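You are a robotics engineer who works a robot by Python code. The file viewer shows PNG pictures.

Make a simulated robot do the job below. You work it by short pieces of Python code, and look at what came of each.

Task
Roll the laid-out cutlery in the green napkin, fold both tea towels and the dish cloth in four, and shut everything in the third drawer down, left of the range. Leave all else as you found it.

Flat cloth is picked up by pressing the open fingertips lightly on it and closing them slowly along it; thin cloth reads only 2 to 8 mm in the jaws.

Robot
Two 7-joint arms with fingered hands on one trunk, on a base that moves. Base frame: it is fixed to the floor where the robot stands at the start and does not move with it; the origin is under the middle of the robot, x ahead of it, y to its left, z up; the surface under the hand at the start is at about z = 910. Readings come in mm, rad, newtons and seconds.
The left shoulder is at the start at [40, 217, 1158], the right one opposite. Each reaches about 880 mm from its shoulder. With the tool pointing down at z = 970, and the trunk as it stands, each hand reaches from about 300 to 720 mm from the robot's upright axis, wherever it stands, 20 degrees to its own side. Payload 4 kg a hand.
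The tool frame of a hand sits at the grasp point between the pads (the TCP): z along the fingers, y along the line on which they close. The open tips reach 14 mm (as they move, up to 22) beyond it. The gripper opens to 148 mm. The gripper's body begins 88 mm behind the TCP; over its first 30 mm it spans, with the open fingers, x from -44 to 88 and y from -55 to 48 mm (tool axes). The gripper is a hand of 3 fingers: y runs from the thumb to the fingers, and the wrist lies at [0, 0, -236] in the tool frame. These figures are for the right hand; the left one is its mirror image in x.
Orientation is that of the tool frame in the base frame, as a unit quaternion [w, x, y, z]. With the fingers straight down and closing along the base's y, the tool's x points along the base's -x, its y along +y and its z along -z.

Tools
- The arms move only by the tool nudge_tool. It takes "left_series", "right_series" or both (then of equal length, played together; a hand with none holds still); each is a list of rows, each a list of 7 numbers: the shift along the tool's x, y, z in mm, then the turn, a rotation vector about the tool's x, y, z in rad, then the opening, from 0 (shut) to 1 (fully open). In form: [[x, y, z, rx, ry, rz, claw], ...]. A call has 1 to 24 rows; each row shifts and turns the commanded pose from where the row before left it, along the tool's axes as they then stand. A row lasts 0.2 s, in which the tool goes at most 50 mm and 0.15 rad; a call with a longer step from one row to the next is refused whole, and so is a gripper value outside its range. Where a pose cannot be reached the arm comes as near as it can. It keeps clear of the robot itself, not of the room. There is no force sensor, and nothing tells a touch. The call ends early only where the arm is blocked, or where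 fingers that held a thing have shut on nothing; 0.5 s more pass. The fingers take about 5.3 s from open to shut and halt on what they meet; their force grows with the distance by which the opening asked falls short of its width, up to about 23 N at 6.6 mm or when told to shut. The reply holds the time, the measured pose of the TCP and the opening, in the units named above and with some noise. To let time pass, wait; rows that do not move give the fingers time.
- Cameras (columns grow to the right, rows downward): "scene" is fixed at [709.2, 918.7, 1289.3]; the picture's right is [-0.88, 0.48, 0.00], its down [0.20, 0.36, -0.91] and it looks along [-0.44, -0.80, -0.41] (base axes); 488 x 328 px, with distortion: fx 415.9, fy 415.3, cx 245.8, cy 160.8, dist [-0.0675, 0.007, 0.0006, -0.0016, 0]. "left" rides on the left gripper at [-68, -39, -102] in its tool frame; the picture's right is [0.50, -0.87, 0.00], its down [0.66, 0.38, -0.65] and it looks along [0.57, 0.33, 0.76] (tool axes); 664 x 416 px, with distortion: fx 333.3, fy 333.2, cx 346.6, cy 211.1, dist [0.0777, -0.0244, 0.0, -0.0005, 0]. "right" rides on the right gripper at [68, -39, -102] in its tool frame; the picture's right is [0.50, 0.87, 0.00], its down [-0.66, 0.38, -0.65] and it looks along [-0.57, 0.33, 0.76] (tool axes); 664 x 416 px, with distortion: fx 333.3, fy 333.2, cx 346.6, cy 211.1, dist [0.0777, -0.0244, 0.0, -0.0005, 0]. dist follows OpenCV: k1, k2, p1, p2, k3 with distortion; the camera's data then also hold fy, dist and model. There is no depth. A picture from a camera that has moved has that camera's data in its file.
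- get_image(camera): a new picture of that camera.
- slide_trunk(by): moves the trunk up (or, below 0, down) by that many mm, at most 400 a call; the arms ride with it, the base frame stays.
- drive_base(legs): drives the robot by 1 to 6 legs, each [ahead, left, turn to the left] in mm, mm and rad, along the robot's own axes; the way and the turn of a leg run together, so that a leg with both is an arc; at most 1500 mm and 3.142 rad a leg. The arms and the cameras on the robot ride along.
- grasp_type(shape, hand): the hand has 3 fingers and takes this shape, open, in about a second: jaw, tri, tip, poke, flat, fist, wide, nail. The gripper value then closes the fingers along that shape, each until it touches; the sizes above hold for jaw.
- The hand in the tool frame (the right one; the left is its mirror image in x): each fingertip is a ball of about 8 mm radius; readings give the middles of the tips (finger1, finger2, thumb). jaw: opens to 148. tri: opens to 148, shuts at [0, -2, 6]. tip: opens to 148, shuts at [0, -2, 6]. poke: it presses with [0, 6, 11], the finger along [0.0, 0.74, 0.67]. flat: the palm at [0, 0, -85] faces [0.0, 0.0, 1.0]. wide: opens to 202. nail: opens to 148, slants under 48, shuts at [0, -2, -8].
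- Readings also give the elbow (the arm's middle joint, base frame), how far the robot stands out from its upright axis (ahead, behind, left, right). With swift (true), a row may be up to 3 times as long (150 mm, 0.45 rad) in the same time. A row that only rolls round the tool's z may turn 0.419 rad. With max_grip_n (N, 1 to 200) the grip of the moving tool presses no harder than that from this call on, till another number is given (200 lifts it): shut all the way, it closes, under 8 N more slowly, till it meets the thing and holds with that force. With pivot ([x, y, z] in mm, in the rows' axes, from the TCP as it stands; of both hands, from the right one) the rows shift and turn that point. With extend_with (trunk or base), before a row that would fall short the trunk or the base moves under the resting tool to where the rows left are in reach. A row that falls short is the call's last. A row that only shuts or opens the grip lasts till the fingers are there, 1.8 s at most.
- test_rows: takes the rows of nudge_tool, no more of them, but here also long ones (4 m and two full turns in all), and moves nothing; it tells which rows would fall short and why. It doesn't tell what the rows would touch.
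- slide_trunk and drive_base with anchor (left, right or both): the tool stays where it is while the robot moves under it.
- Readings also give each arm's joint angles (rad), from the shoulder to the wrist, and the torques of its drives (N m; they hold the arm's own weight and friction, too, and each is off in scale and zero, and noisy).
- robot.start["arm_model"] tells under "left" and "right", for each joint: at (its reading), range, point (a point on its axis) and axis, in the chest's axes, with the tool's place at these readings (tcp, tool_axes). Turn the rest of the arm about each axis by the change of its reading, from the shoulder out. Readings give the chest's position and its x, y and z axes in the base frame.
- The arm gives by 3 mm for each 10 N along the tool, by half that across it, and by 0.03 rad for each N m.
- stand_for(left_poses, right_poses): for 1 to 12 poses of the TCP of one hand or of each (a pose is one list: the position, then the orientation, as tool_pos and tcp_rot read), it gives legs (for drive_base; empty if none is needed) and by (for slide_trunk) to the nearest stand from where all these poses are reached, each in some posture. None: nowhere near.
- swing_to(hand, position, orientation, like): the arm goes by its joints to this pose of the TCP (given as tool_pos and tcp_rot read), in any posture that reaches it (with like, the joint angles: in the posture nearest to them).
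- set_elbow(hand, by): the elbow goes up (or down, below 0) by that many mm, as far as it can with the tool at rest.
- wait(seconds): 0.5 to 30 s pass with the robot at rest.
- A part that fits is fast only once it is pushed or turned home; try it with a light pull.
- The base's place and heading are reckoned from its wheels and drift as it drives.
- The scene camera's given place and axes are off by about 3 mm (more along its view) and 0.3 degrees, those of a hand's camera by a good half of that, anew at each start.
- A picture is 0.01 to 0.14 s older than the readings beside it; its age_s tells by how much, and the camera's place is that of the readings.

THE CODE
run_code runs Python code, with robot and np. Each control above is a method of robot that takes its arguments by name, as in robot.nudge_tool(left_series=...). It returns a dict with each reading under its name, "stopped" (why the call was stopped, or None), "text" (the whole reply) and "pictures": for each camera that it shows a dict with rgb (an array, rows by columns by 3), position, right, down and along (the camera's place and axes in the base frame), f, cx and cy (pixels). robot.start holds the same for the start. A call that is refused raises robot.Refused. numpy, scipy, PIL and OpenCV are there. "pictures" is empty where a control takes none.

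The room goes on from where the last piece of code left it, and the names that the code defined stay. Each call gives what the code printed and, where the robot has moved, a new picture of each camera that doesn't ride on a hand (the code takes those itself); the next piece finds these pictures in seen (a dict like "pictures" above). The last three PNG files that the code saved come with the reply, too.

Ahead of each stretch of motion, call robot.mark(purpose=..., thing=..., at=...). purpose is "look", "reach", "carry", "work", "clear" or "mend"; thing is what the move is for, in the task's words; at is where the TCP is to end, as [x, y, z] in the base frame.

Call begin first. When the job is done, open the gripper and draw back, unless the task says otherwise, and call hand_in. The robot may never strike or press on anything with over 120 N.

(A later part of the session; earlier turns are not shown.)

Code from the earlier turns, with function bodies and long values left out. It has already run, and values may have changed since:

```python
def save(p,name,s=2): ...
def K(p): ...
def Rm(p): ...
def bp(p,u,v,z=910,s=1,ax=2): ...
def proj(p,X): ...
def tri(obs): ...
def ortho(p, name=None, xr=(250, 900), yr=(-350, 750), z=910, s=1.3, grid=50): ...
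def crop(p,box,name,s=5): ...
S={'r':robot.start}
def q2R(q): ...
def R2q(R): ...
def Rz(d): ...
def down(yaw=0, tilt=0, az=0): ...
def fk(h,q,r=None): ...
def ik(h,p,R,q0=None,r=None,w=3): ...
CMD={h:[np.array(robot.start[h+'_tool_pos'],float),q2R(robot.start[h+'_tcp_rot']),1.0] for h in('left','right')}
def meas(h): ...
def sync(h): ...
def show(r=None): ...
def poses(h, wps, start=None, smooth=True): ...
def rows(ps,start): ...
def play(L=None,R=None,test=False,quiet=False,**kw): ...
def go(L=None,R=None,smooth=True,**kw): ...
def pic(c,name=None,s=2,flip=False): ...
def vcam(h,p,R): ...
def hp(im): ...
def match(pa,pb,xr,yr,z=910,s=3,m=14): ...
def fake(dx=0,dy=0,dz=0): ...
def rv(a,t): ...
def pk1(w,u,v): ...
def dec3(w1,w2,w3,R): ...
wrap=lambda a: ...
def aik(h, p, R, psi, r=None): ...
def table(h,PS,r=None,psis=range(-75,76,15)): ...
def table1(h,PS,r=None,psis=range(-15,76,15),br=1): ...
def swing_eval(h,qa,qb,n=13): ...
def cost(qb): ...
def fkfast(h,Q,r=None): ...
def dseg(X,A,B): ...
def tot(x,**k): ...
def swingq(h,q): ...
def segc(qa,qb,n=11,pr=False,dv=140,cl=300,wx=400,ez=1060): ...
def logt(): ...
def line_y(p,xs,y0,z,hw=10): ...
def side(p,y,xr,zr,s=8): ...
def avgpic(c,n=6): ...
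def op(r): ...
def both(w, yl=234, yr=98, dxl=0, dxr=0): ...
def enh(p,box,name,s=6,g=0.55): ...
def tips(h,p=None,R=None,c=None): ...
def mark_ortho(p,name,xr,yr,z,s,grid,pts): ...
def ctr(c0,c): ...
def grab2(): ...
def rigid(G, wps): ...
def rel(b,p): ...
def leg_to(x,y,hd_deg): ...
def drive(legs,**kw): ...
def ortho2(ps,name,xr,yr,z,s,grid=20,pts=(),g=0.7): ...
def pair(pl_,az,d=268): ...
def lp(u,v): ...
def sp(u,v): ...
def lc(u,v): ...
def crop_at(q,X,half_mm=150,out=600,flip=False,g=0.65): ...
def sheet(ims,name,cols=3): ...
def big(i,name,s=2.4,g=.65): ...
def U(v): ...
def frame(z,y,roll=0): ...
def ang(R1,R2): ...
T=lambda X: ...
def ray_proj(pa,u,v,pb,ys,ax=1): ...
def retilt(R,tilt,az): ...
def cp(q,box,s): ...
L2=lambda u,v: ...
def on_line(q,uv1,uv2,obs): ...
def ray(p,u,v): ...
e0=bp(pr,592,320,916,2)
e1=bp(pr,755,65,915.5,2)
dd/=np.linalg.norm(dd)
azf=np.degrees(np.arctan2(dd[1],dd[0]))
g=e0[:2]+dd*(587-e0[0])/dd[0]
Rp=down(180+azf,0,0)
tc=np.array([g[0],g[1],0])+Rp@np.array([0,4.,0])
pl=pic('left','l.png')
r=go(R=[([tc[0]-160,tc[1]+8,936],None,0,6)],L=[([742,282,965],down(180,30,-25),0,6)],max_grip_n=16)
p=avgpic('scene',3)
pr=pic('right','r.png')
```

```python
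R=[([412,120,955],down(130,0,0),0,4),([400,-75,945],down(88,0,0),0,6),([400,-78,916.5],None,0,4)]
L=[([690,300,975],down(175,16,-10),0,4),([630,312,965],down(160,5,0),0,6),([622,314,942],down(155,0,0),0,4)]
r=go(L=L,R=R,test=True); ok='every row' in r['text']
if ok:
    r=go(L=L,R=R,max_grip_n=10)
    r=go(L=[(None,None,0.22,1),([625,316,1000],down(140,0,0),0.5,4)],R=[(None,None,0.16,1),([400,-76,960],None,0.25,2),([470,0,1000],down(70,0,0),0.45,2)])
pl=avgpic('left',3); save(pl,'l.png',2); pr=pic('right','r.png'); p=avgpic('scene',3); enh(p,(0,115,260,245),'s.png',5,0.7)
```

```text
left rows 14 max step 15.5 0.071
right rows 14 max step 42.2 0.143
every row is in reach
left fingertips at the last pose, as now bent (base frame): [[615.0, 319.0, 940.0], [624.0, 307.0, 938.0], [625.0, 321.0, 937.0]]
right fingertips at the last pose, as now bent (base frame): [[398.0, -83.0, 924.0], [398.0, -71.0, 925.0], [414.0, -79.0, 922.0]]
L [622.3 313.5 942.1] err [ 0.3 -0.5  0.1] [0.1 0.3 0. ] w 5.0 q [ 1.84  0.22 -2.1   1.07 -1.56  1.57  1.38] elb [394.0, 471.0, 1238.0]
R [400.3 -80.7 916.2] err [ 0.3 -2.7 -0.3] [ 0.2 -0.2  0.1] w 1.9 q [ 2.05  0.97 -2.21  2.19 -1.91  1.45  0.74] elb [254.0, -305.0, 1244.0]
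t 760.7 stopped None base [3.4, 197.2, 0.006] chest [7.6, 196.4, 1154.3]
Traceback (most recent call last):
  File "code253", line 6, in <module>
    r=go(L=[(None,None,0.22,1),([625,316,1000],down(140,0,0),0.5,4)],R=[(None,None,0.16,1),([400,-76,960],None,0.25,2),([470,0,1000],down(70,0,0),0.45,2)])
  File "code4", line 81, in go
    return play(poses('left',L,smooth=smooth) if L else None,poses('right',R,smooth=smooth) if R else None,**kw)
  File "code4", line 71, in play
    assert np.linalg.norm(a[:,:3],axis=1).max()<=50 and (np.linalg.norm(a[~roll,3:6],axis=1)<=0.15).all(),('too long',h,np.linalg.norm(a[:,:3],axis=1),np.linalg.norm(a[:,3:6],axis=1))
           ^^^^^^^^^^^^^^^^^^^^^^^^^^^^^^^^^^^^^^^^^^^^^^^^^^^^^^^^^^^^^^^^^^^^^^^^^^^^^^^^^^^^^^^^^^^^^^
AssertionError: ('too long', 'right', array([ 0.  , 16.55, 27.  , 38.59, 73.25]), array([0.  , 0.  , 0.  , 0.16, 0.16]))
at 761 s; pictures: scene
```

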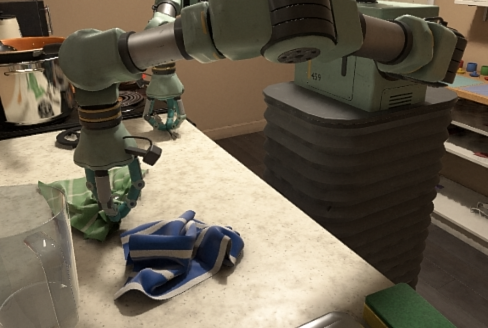

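```python
robot.mark(purpose='mend',thing='green napkin: lay it open again by its tail corners',at=[620,100,1010])
r=go(L=[(None,None,0.22,1),([632,316,1005],down(140,0,0),0.5,5)],R=[(None,None,0.16,1),([402,-76,960],None,0.25,2),([600,70,1015],down(70,8,0),0.8,8)])
r=robot.grasp_type(shape='jaw',hand='right'); S['r']=r; CMD['right'][2]=1.0
pl=avgpic('left',3); save(pl,'l.png',2); pr=avgpic('right',3); save(pr,'r.png',2); p=avgpic('scene',3); enh(p,(0,105,260,255),'s.png',5,0.7)
```

```text
Traceback (most recent call last):
  File "code254", line 2, in <module>
    r=go(L=[(None,None,0.22,1),([632,316,1005],down(140,0,0),0.5,5)],R=[(None,None,0.16,1),([402,-76,960],None,0.25,2),([600,70,1015],down(70,8,0),0.8,8)])
  File "code4", line 81, in go
    return play(poses('left',L,smooth=smooth) if L else None,poses('right',R,smooth=smooth) if R else None,**kw)
  File "code4", line 71, in play
    assert np.linalg.norm(a[:,:3],axis=1).max()<=50 and (np.linalg.norm(a[~roll,3:6],axis=1)<=0.15).all(),('too long',h,np.linalg.norm(a[:,:3],axis=1),np.linalg.norm(a[:,3:6],axis=1))
           ^^^^^^^^^^^^^^^^^^^^^^^^^^^^^^^^^^^^^^^^^^^^^^^^^^^^^^^^^^^^^^^^^^^^^^^^^^^^^^^^^^^^^^^^^^^^^^
AssertionError: ('too long', 'right', array([ 0.  , 18.85, 24.74, 12.97, 17.67, 23.64, 29.8 , 35.79, 41.5 , 46.86, 51.86]), array([0.  , 0.  , 0.  , 0.04, 0.04, 0.04, 0.04, 0.04, 0.04, 0.04, 0.04]))
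at 761 s; pictures: none, as the robot has not moved
```

```python
def GO(L=None,R=None,check=True,**kw):
    k=1.0
    for it in range(8):
        f_=lambda W:[(a,b,c,(int(np.ceil(n*k-1e-9)) if (a is not None or b is not None) else n)) for a,b,c,n in W] if W else None
        try:
            if check:
                kk={x:y for x,y in kw.items() if x in('swift','smooth')}
                import io,contextlib
                buf=io.StringIO()
                with contextlib.redirect_stdout(buf): rt=go(L=f_(L),R=f_(R),test=True,**kk)
                if 'every row' not in rt['text']:
                    print(buf.getvalue()); raise RuntimeError('not in reach')
            return go(L=f_(L),R=f_(R),**kw)
        except AssertionError as e:
            if 'too long' not in str(e): raise
            k*=1.2
    raise RuntimeError('too long')
r=GO(L=[(None,None,0.22,1),([632,316,1005],down(140,0,0),0.5,5)],R=[(None,None,0.16,1),([402,-76,960],None,0.25,2),([600,70,1015],down(70,8,0),0.8,9)])
r=robot.grasp_type(shape='jaw',hand='right'); S['r']=r; CMD['right'][2]=1.0
pl=avgpic('left',3); save(pl,'l.png',2); pr=avgpic('right',3); save(pr,'r.png',2); p=avgpic('scene',3); enh(p,(0,105,260,255),'s.png',5,0.7)
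```

```text
L [ 632.4  316.3 1005.1] err [0.4 0.3 0.1] [ 0.1  0.2 -0.1] w 73.2 q [ 1.93  0.19 -2.1   0.96 -1.54  1.71  0.97] elb [387.0, 458.0, 1269.0]
R [ 601.6   69.3 1014.9] err [ 1.6 -0.7 -0.1] [ 0.4 -0.1  0.1] w 115.7 q [ 1.99  0.38 -2.    1.4  -1.71  1.55  0.81] elb [367.0, -129.0, 1287.0]
t 767.5 stopped None base [3.4, 197.2, 0.006] chest [8.7, 197.3, 1154.3]
at 768 s; pictures: scene, l.png, r.png, s.png
```

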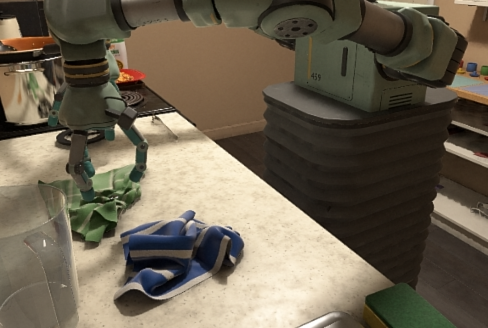

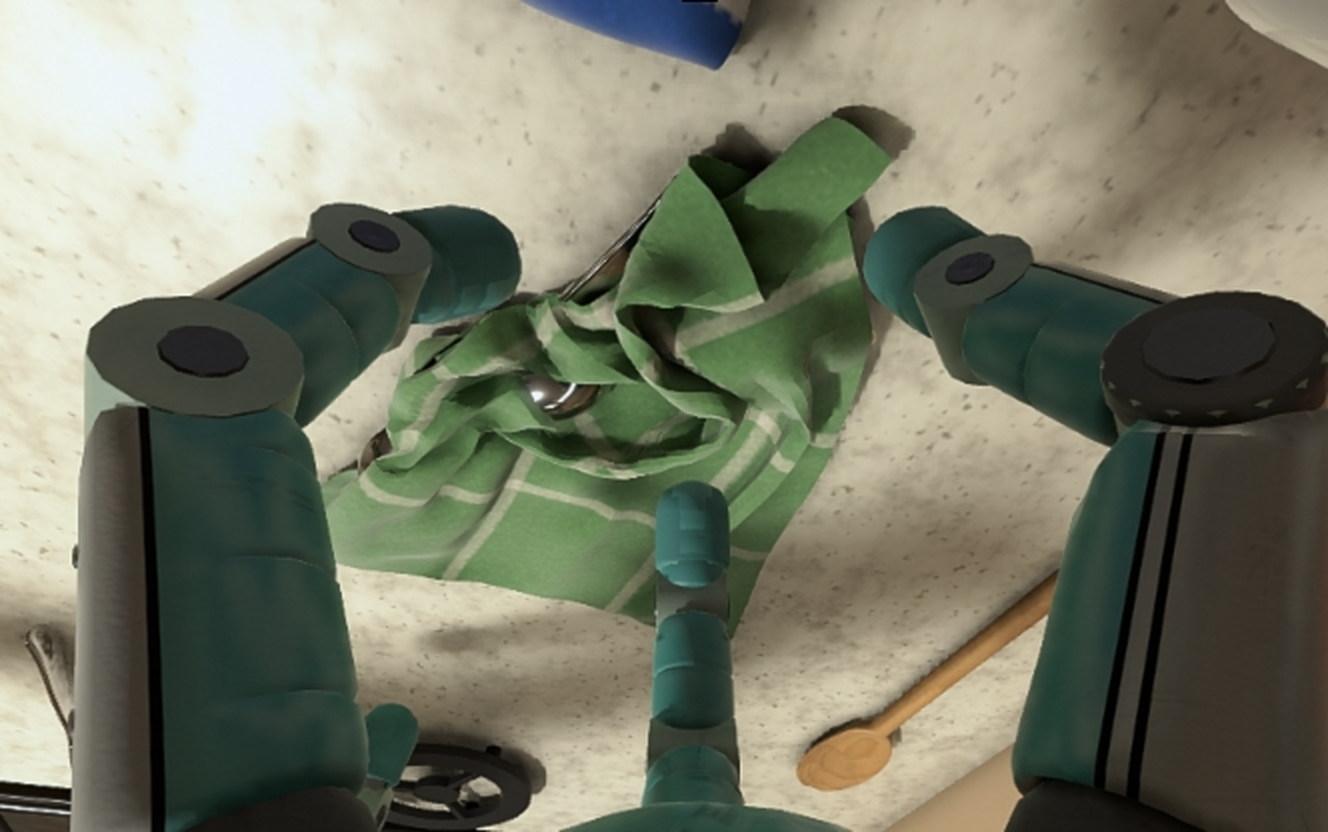

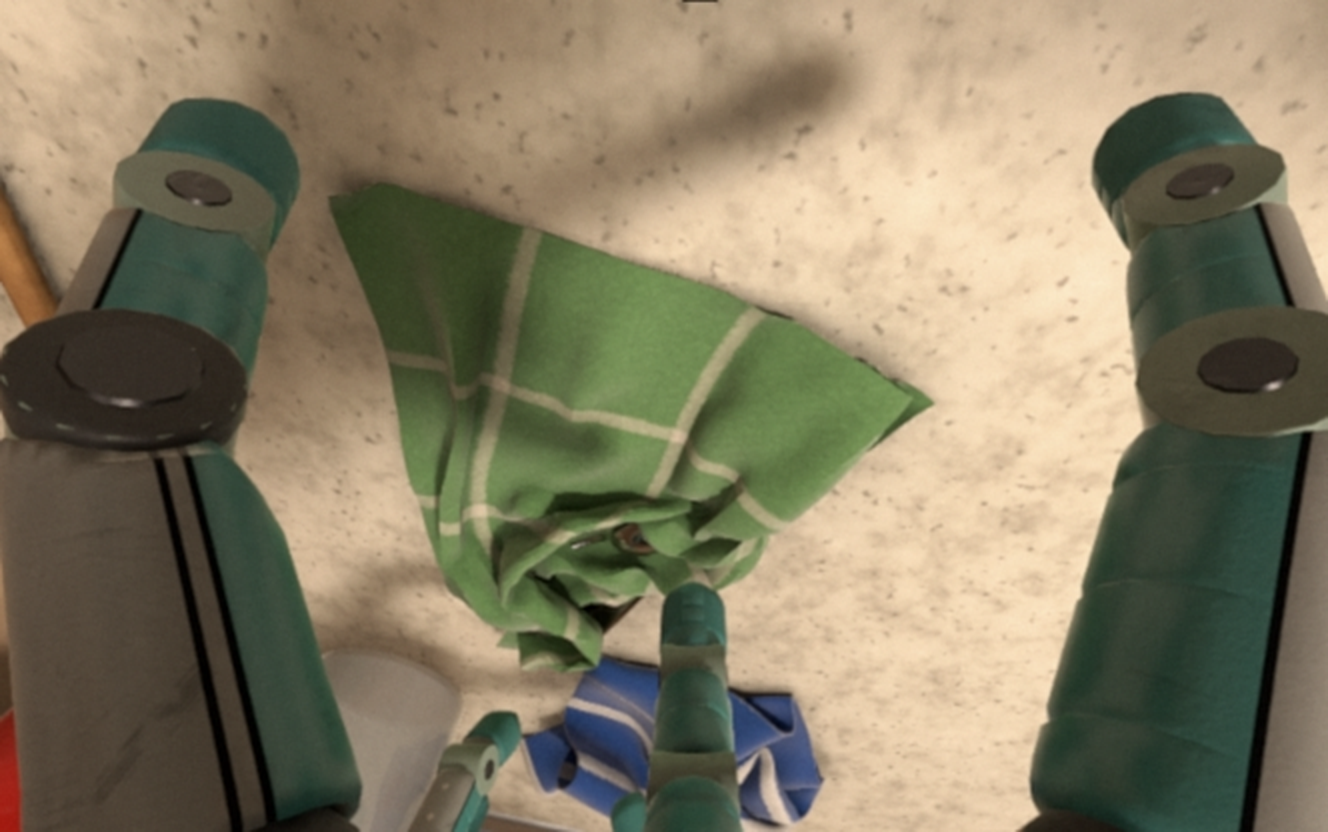

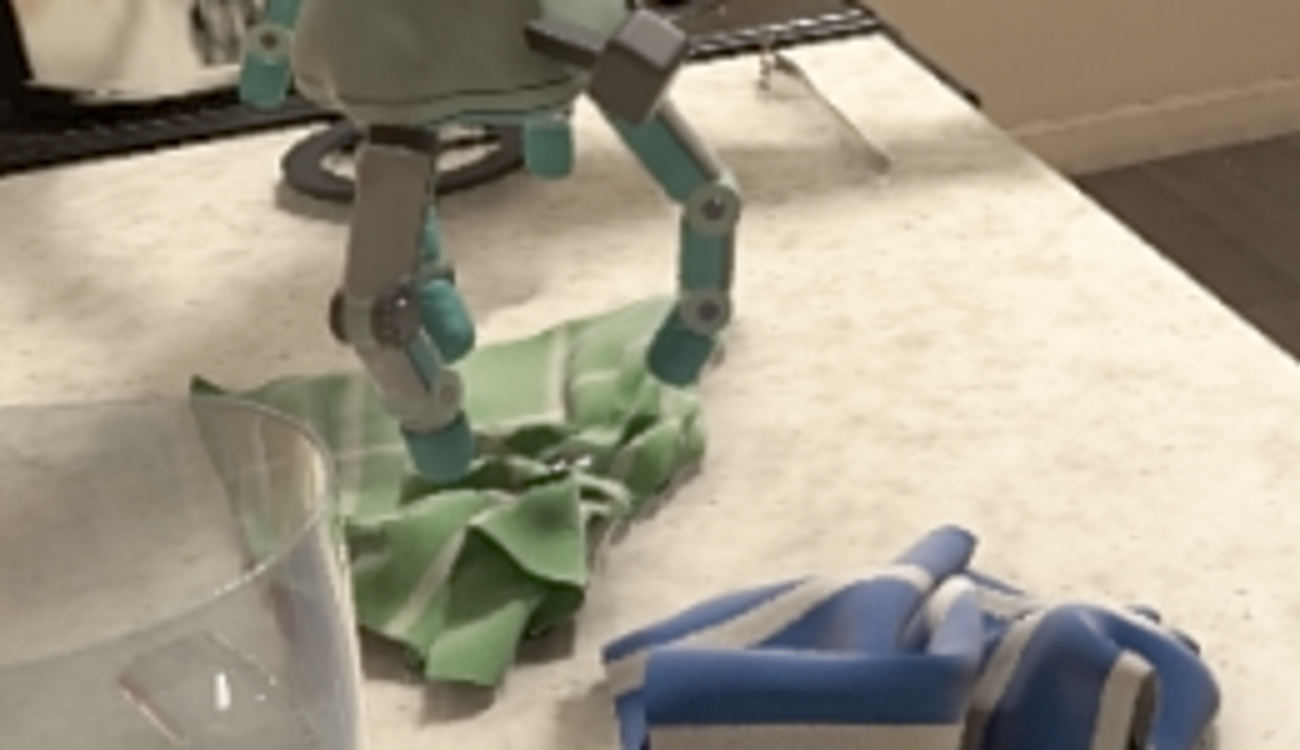

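```python
sc=cp(p,(0,105),5)
print('R corner',tri([(pr,330,197,2),sc(192,378)]), bp(pr,378,184,915,2), bp(pr,385,350,915,2))
print('L a',tri([(pl,891,159,2),sc(428,678)]),'L b',tri([(pl,835,117,2),sc(497,685)]))
print('L a2',tri([(pl,891,159,2),(pr,522,668,2)]),'L b2',tri([(pl,835,117,2),(pr,592,670,2)]))
ortho2([pl],'o.png',(520,740),(150,380),925,4,grid=20)
```

```text
R corner (array([722.03,  98.37, 925.38]), [3.2, 3.2]) [715.57  95.63 915.  ] [722.3  163.53 915.  ]
L a (array([674.42, 348.28, 923.89]), [3.3, 3.3]) L b (array([656.44, 351.37, 917.04]), [4.2, 4.2])
L a2 (array([665.84, 349.96, 935.29]), [7.0, 7.0]) L b2 (array([638.87, 351.98, 929.37]), [17.6, 17.6])
at 768 s; pictures: o.png
```

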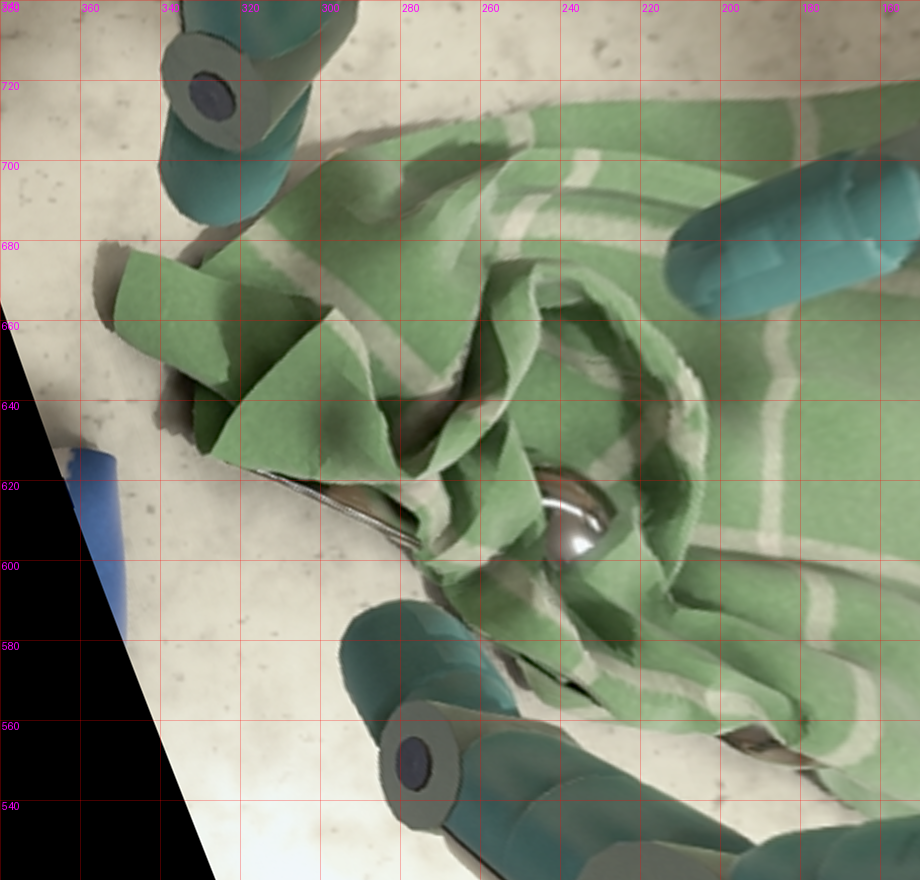

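```python
r=GO(L=[([665,338,955],down(140,6,0),0.25,8),([665,338,925.5],None,0.23,3),(None,None,0.06,4),(None,None,0,1)],
     R=[([708,108,960],down(70,10,10),0.27,8),([708,108,924],None,0.25,3),([706,109,923.5],None,0.06,4),(None,None,0,1)],max_grip_n=16)
r=GO(L=[([660,342,980],down(140,8,0),0,2),([620,345,1090],down(140,18,0),0,4),([595,342,1175],down(140,28,0),0,4)],
     R=[([698,100,980],down(70,12,5),0,2),([635,72,1090],down(60,18,0),0,4),([595,62,1175],down(50,28,0),0,4)])
pl=pic('left','l.png'); pr=pic('right','r.png'); p=avgpic('scene',3); enh(p,(20,20,240,245),'s.png',4,0.7)
```

```text
L [664.6 337.9 925.6] err [-0.4 -0.1  0.1] [-0.1  0.2 -0.3] w 12.7 q [ 1.79  0.24 -2.09  0.98 -1.61  1.46  1.09] elb [397.0, 475.0, 1220.0]
R [710.2 109.9 923.8] err [4.2 0.9 0.3] [ 0.3  0.1 -0. ] w 13.9 q [ 1.69  0.05 -2.    0.61 -1.65  1.5   0.43] elb [408.0, -9.0, 1186.0]
t 774.1 stopped None base [3.4, 197.2, 0.006] chest [9.1, 197.8, 1154.3]
L [ 594.8  339.1 1176.3] err [-0.2 -2.9  1.3] [-0.3  0.2 -0.3] w 12.2 q [ 2.33  0.46 -2.    1.57 -1.75  1.49  1.46] elb [297.0, 553.0, 1378.0]
R [ 595.6   64.3 1175.7] err [0.6 2.3 0.7] [ 0.3 -0.   0.5] w 12.7 q [ 2.3   0.46 -1.96  1.58 -1.8   1.54  1.29] elb [305.0, -156.0, 1372.0]
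t 777.2 stopped None base [3.4, 197.2, 0.006] chest [7.9, 197.6, 1154.0]
at 780 s; pictures: scene, l.png, r.png, s.png
```

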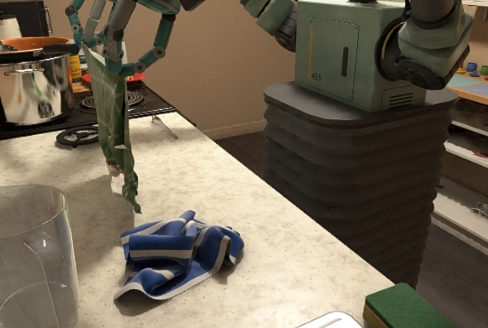

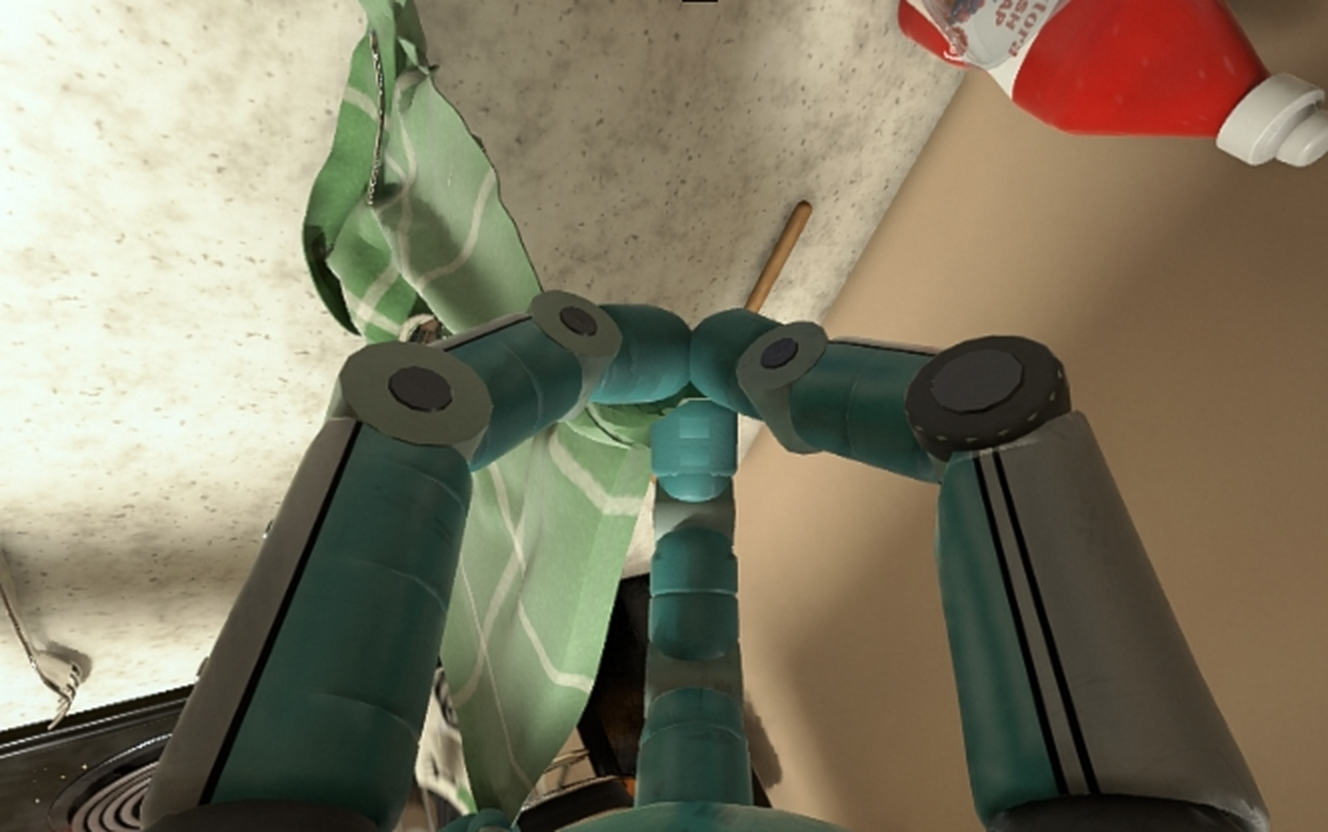

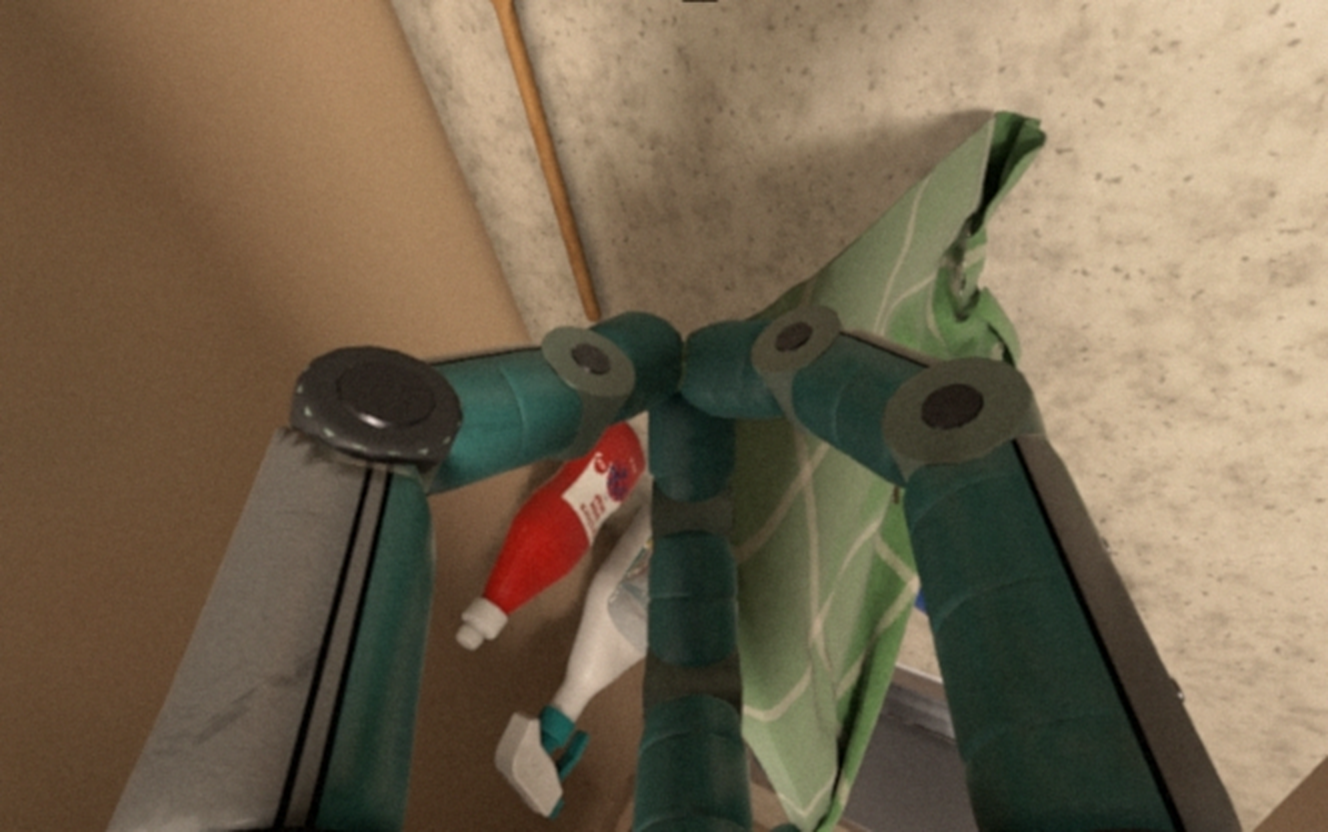

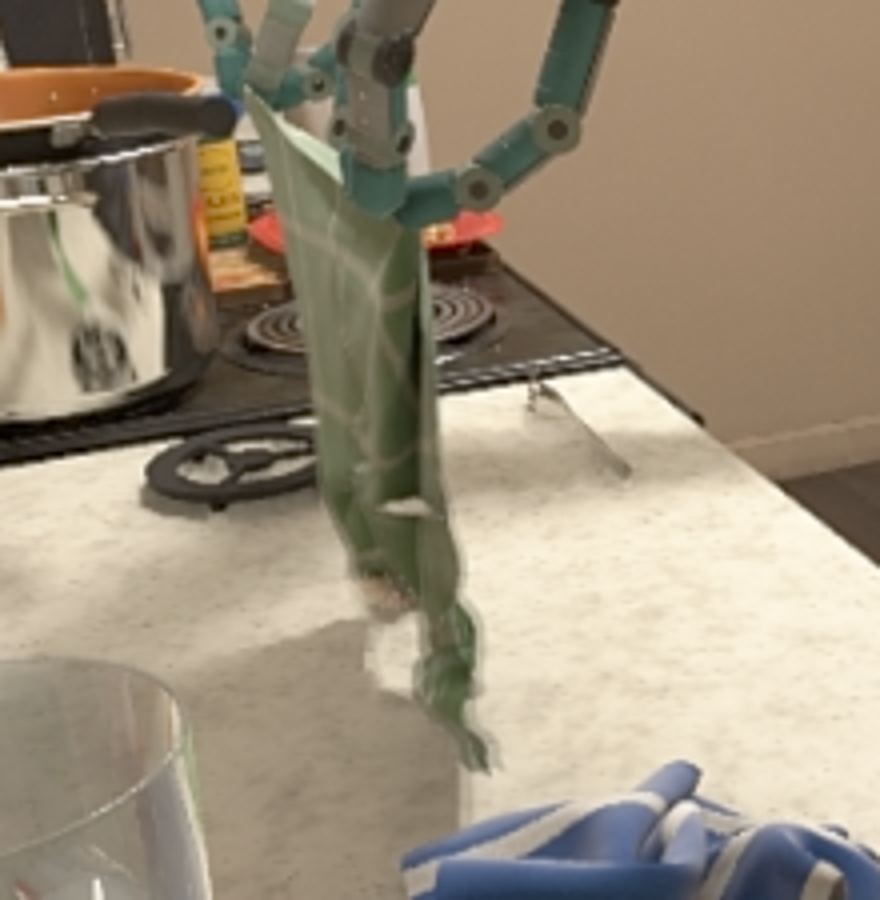

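```python
r=GO(L=[([612,335,1165],down(140,27,0),0,2),([590,335,1115],down(137,20,0),0,3),([500,335,1035],down(130,8,0),0,4),([405,335,962],down(125,0,0),0,4),([362,335,934],down(122,0,0),0,3)],
     R=[([612,57,1165],down(50,27,0),0,2),([590,57,1115],down(52,20,0),0,3),([500,57,1035],down(55,8,0),0,4),([405,57,962],down(58,0,0),0,4),([362,57,934],down(60,0,0),0,3)])
pl=pic('left','l.png'); pr=pic('right','r.png'); p=avgpic('scene',4); enh(p,(60,115,290,245),'s.png',6,0.7)
```

```text
L [361.8 332.3 936.6] err [-0.2 -2.7  2.6] [-0.3  0.3  0. ] w 12.0 q [ 2.04  0.56 -2.08  2.3  -1.79  1.34  1.78] elb [335.0, 589.0, 1287.0]
R [363.8  58.3 935.3] err [1.8 1.3 1.3] [ 0.2 -0.4  0. ] w 12.0 q [ 1.98  0.61 -2.01  2.31 -1.86  1.43  1.73] elb [337.0, -205.0, 1268.0]
t 788.0 stopped None base [3.4, 197.2, 0.006] chest [7.1, 197.4, 1152.8]
at 788 s; pictures: scene, l.png, r.png, s.png
```

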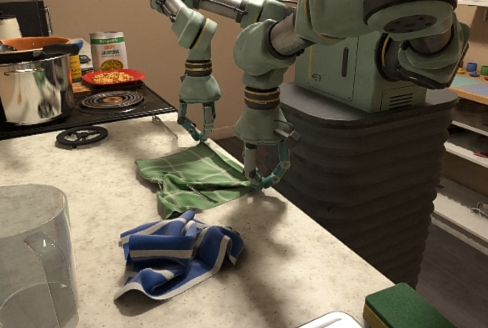

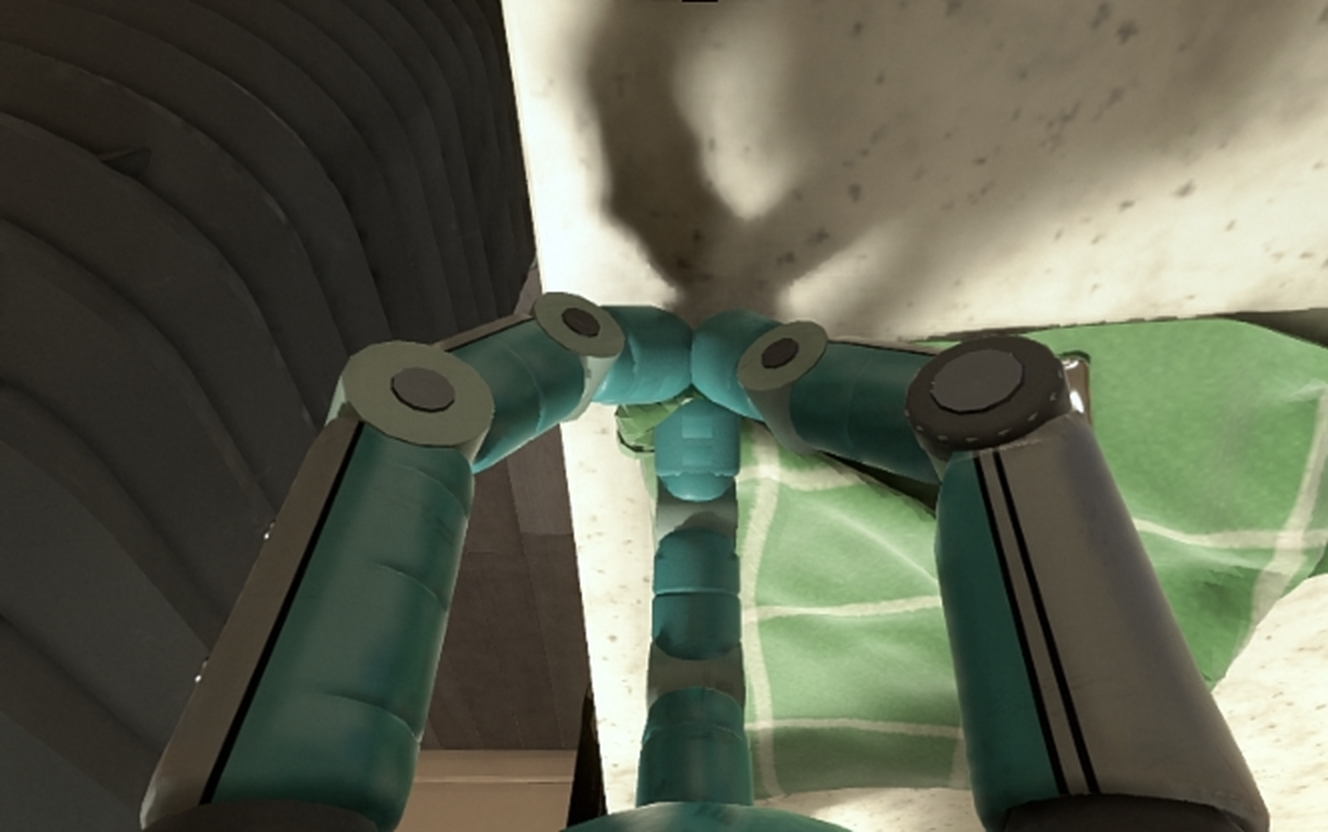

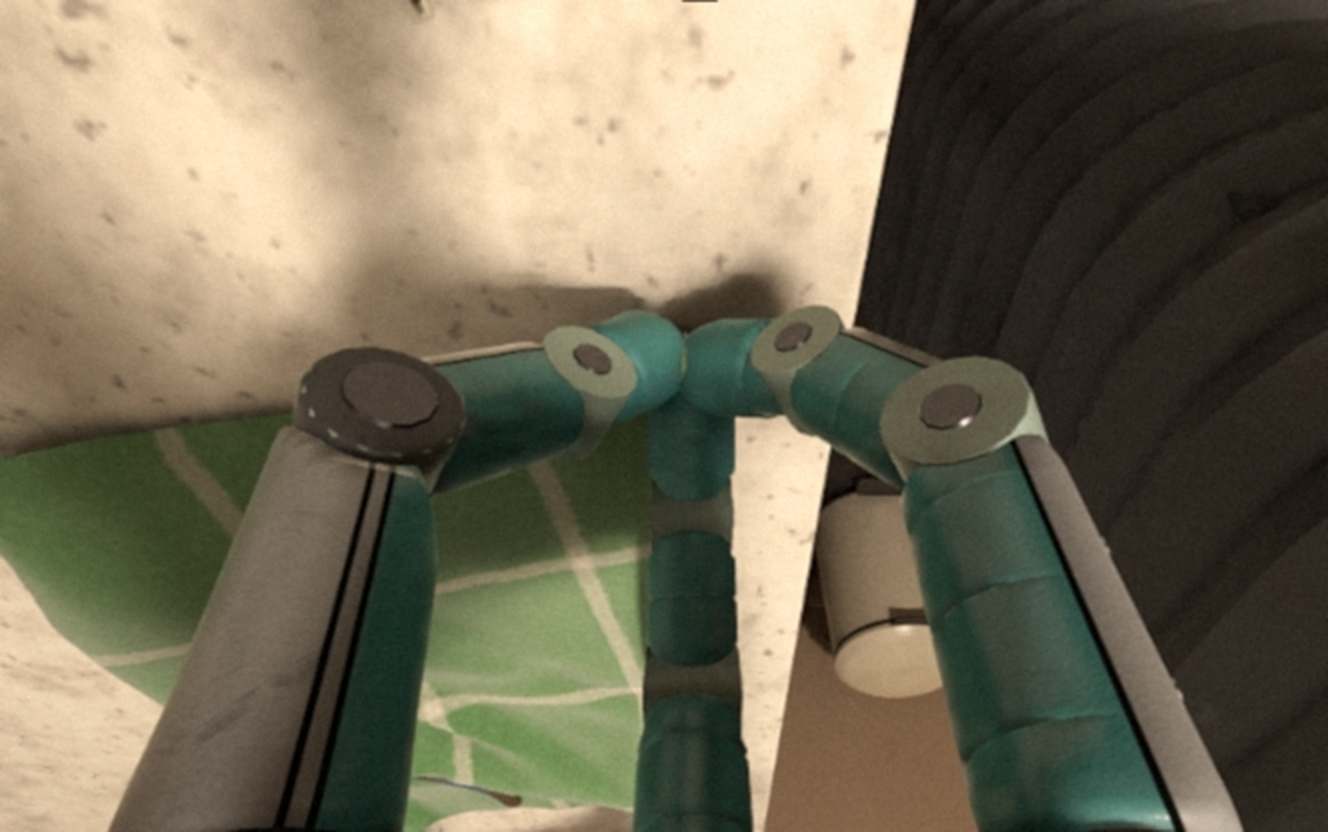

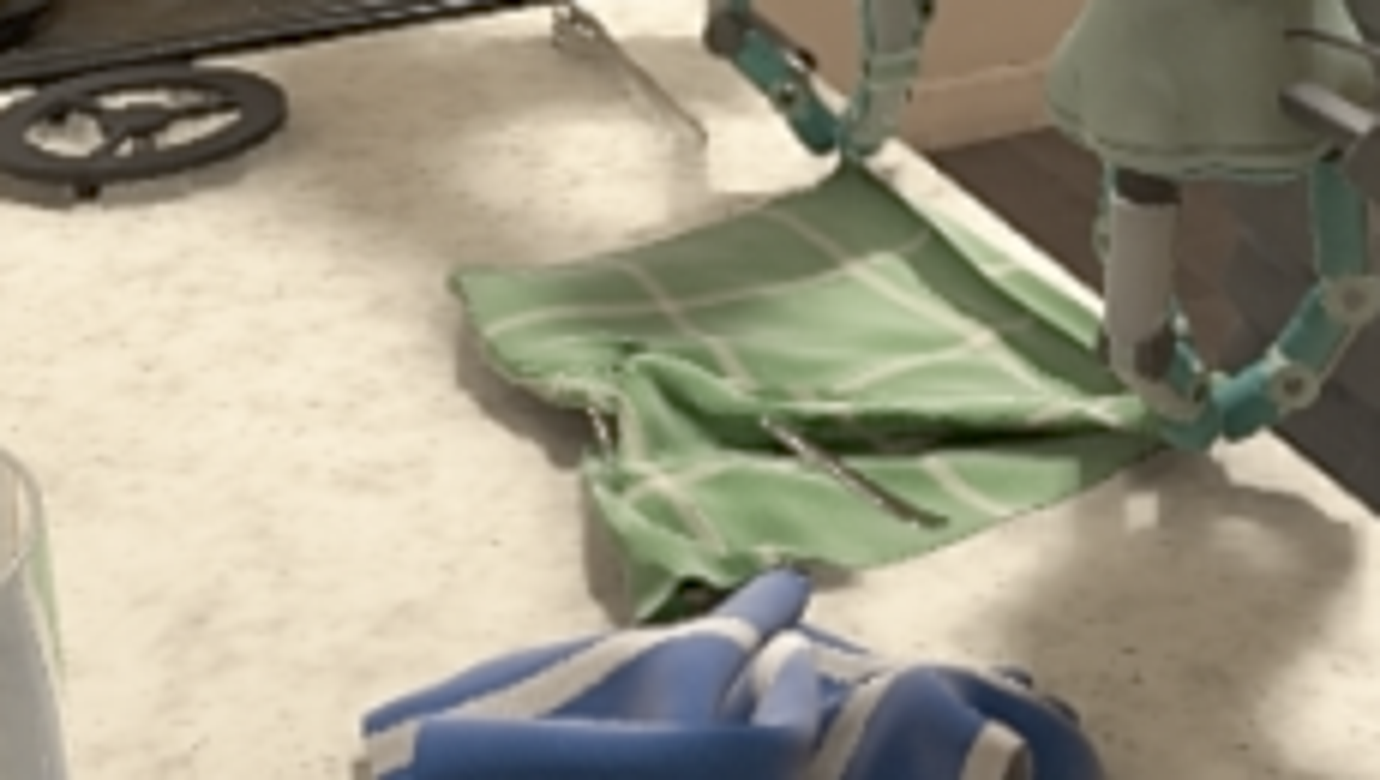

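```python
robot.mark(purpose='mend',thing='teaspoon caught in the green napkin',at=[480,290,1000])
r=GO(L=[(None,None,0.22,1),([366,338,965],None,0.3,1),([490,285,1015],down(125,0,0),0.6,5)])
pl=avgpic('left',3); save(pl,'l.png',2); pr=avgpic('right',3); p=avgpic('scene',5); enh(p,(100,135,260,235),'s.png',8,0.7)
ortho2([pl],'o.png',(340,620),(30,380),920,3.6,grid=20)
```

```text
L [ 490.5  284.2 1015.5] err [ 0.5 -0.8  0.5] [-0.2  0.2 -0.1] w 89.5 q [ 2.09  0.37 -2.01  1.7  -1.56  1.54  1.31] elb [352.0, 523.0, 1315.0]
R [363.1  56.5 933.8] err [ 1.1 -0.5 -0.2] [ 0.1 -0.1 -0.1] w 12.0 q [ 1.98  0.61 -2.01  2.31 -1.86  1.43  1.73] elb [338.0, -205.0, 1268.0]
t 791.9 stopped None base [3.4, 197.2, 0.006] chest [7.4, 197.1, 1152.8]
at 792 s; pictures: scene, l.png, s.png, o.png
```

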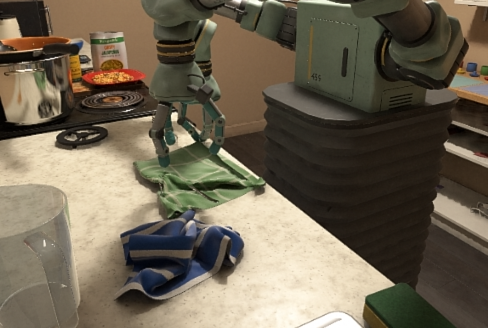

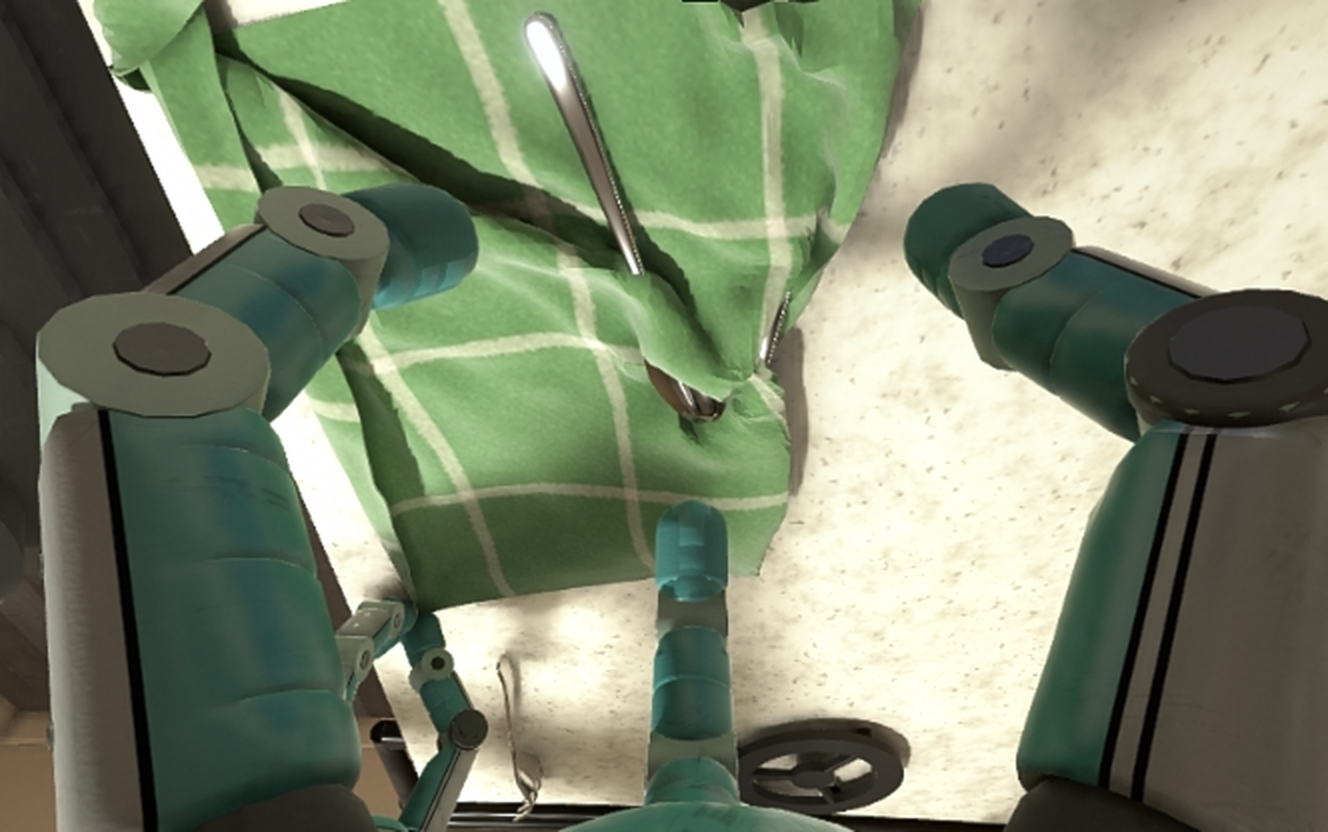

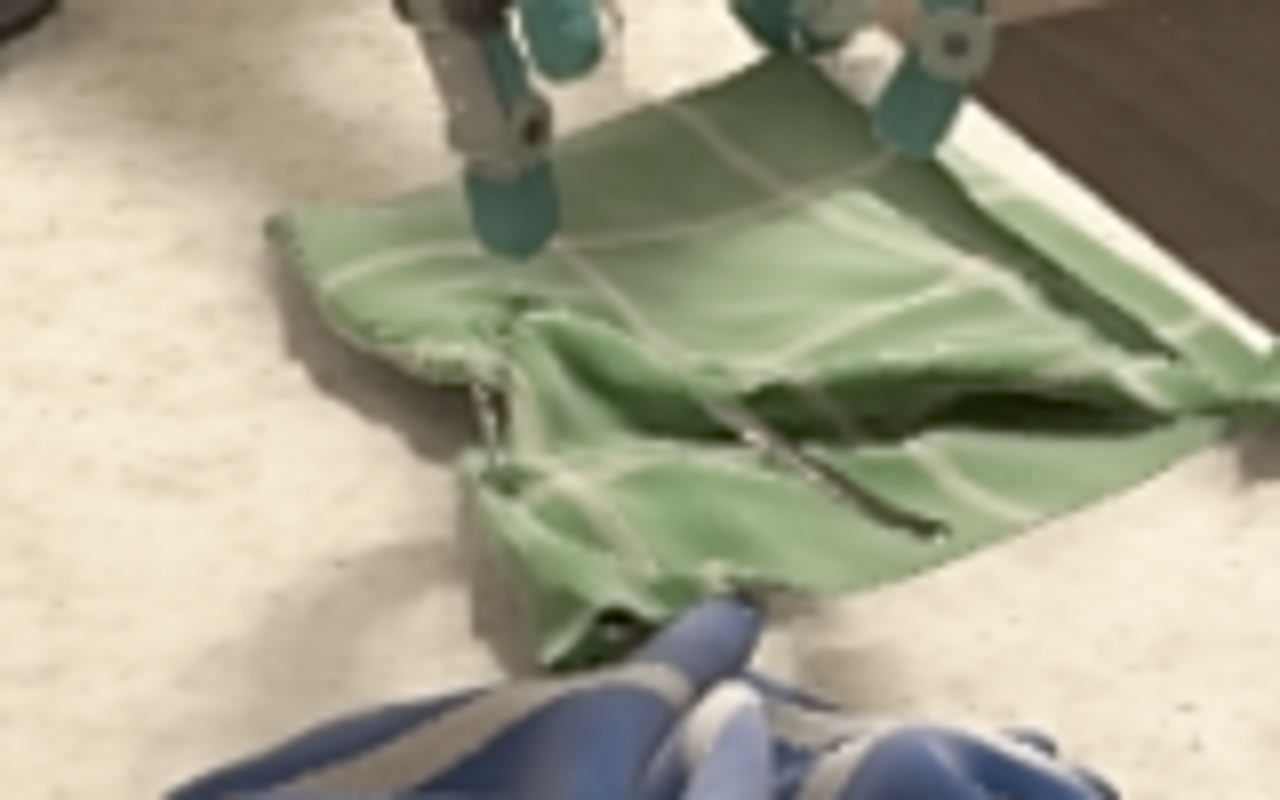

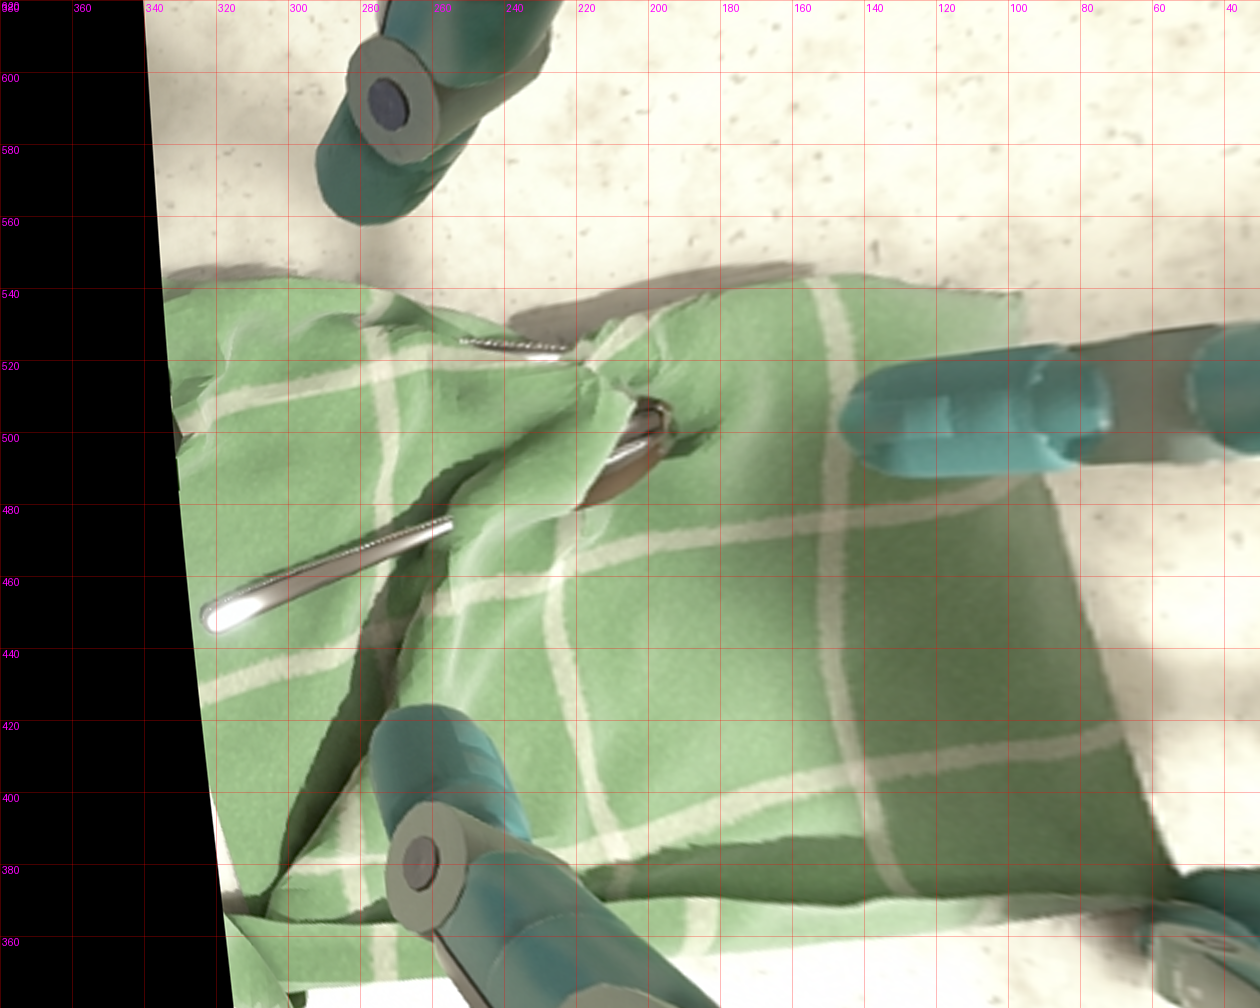

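```python
sc=cp(p,(100,135),8)
print('end',tri([(pl,540,15,2),sc(945,533)]),'entry',tri([(pl,637,272,2),sc(722,412)]))
nn=np.cross(ray(pr,420/2,778/2),ray(pr,518/2,801/2))
save(pr,'r.png',2); enh(pr,(190,360,330,416),'b.png',9,0.6)
print('cloth stripe x',tri([(pl,515,172,2),sc(915,445)]), 'stripe cross',tri([(pl,777,228,2),sc(575,470)]))
```

```text
end (array([443.1 , 324.22, 913.77]), [4.4, 4.4]) entry (array([470.59, 259.45, 923.08]), [5.0, 5.0])
cloth stripe x (array([432.1 , 283.25, 913.97]), [5.0, 5.0]) stripe cross (array([512.79, 280.67, 929.5 ]), [3.9, 3.9])
at 792 s; pictures: r.png, b.png
```

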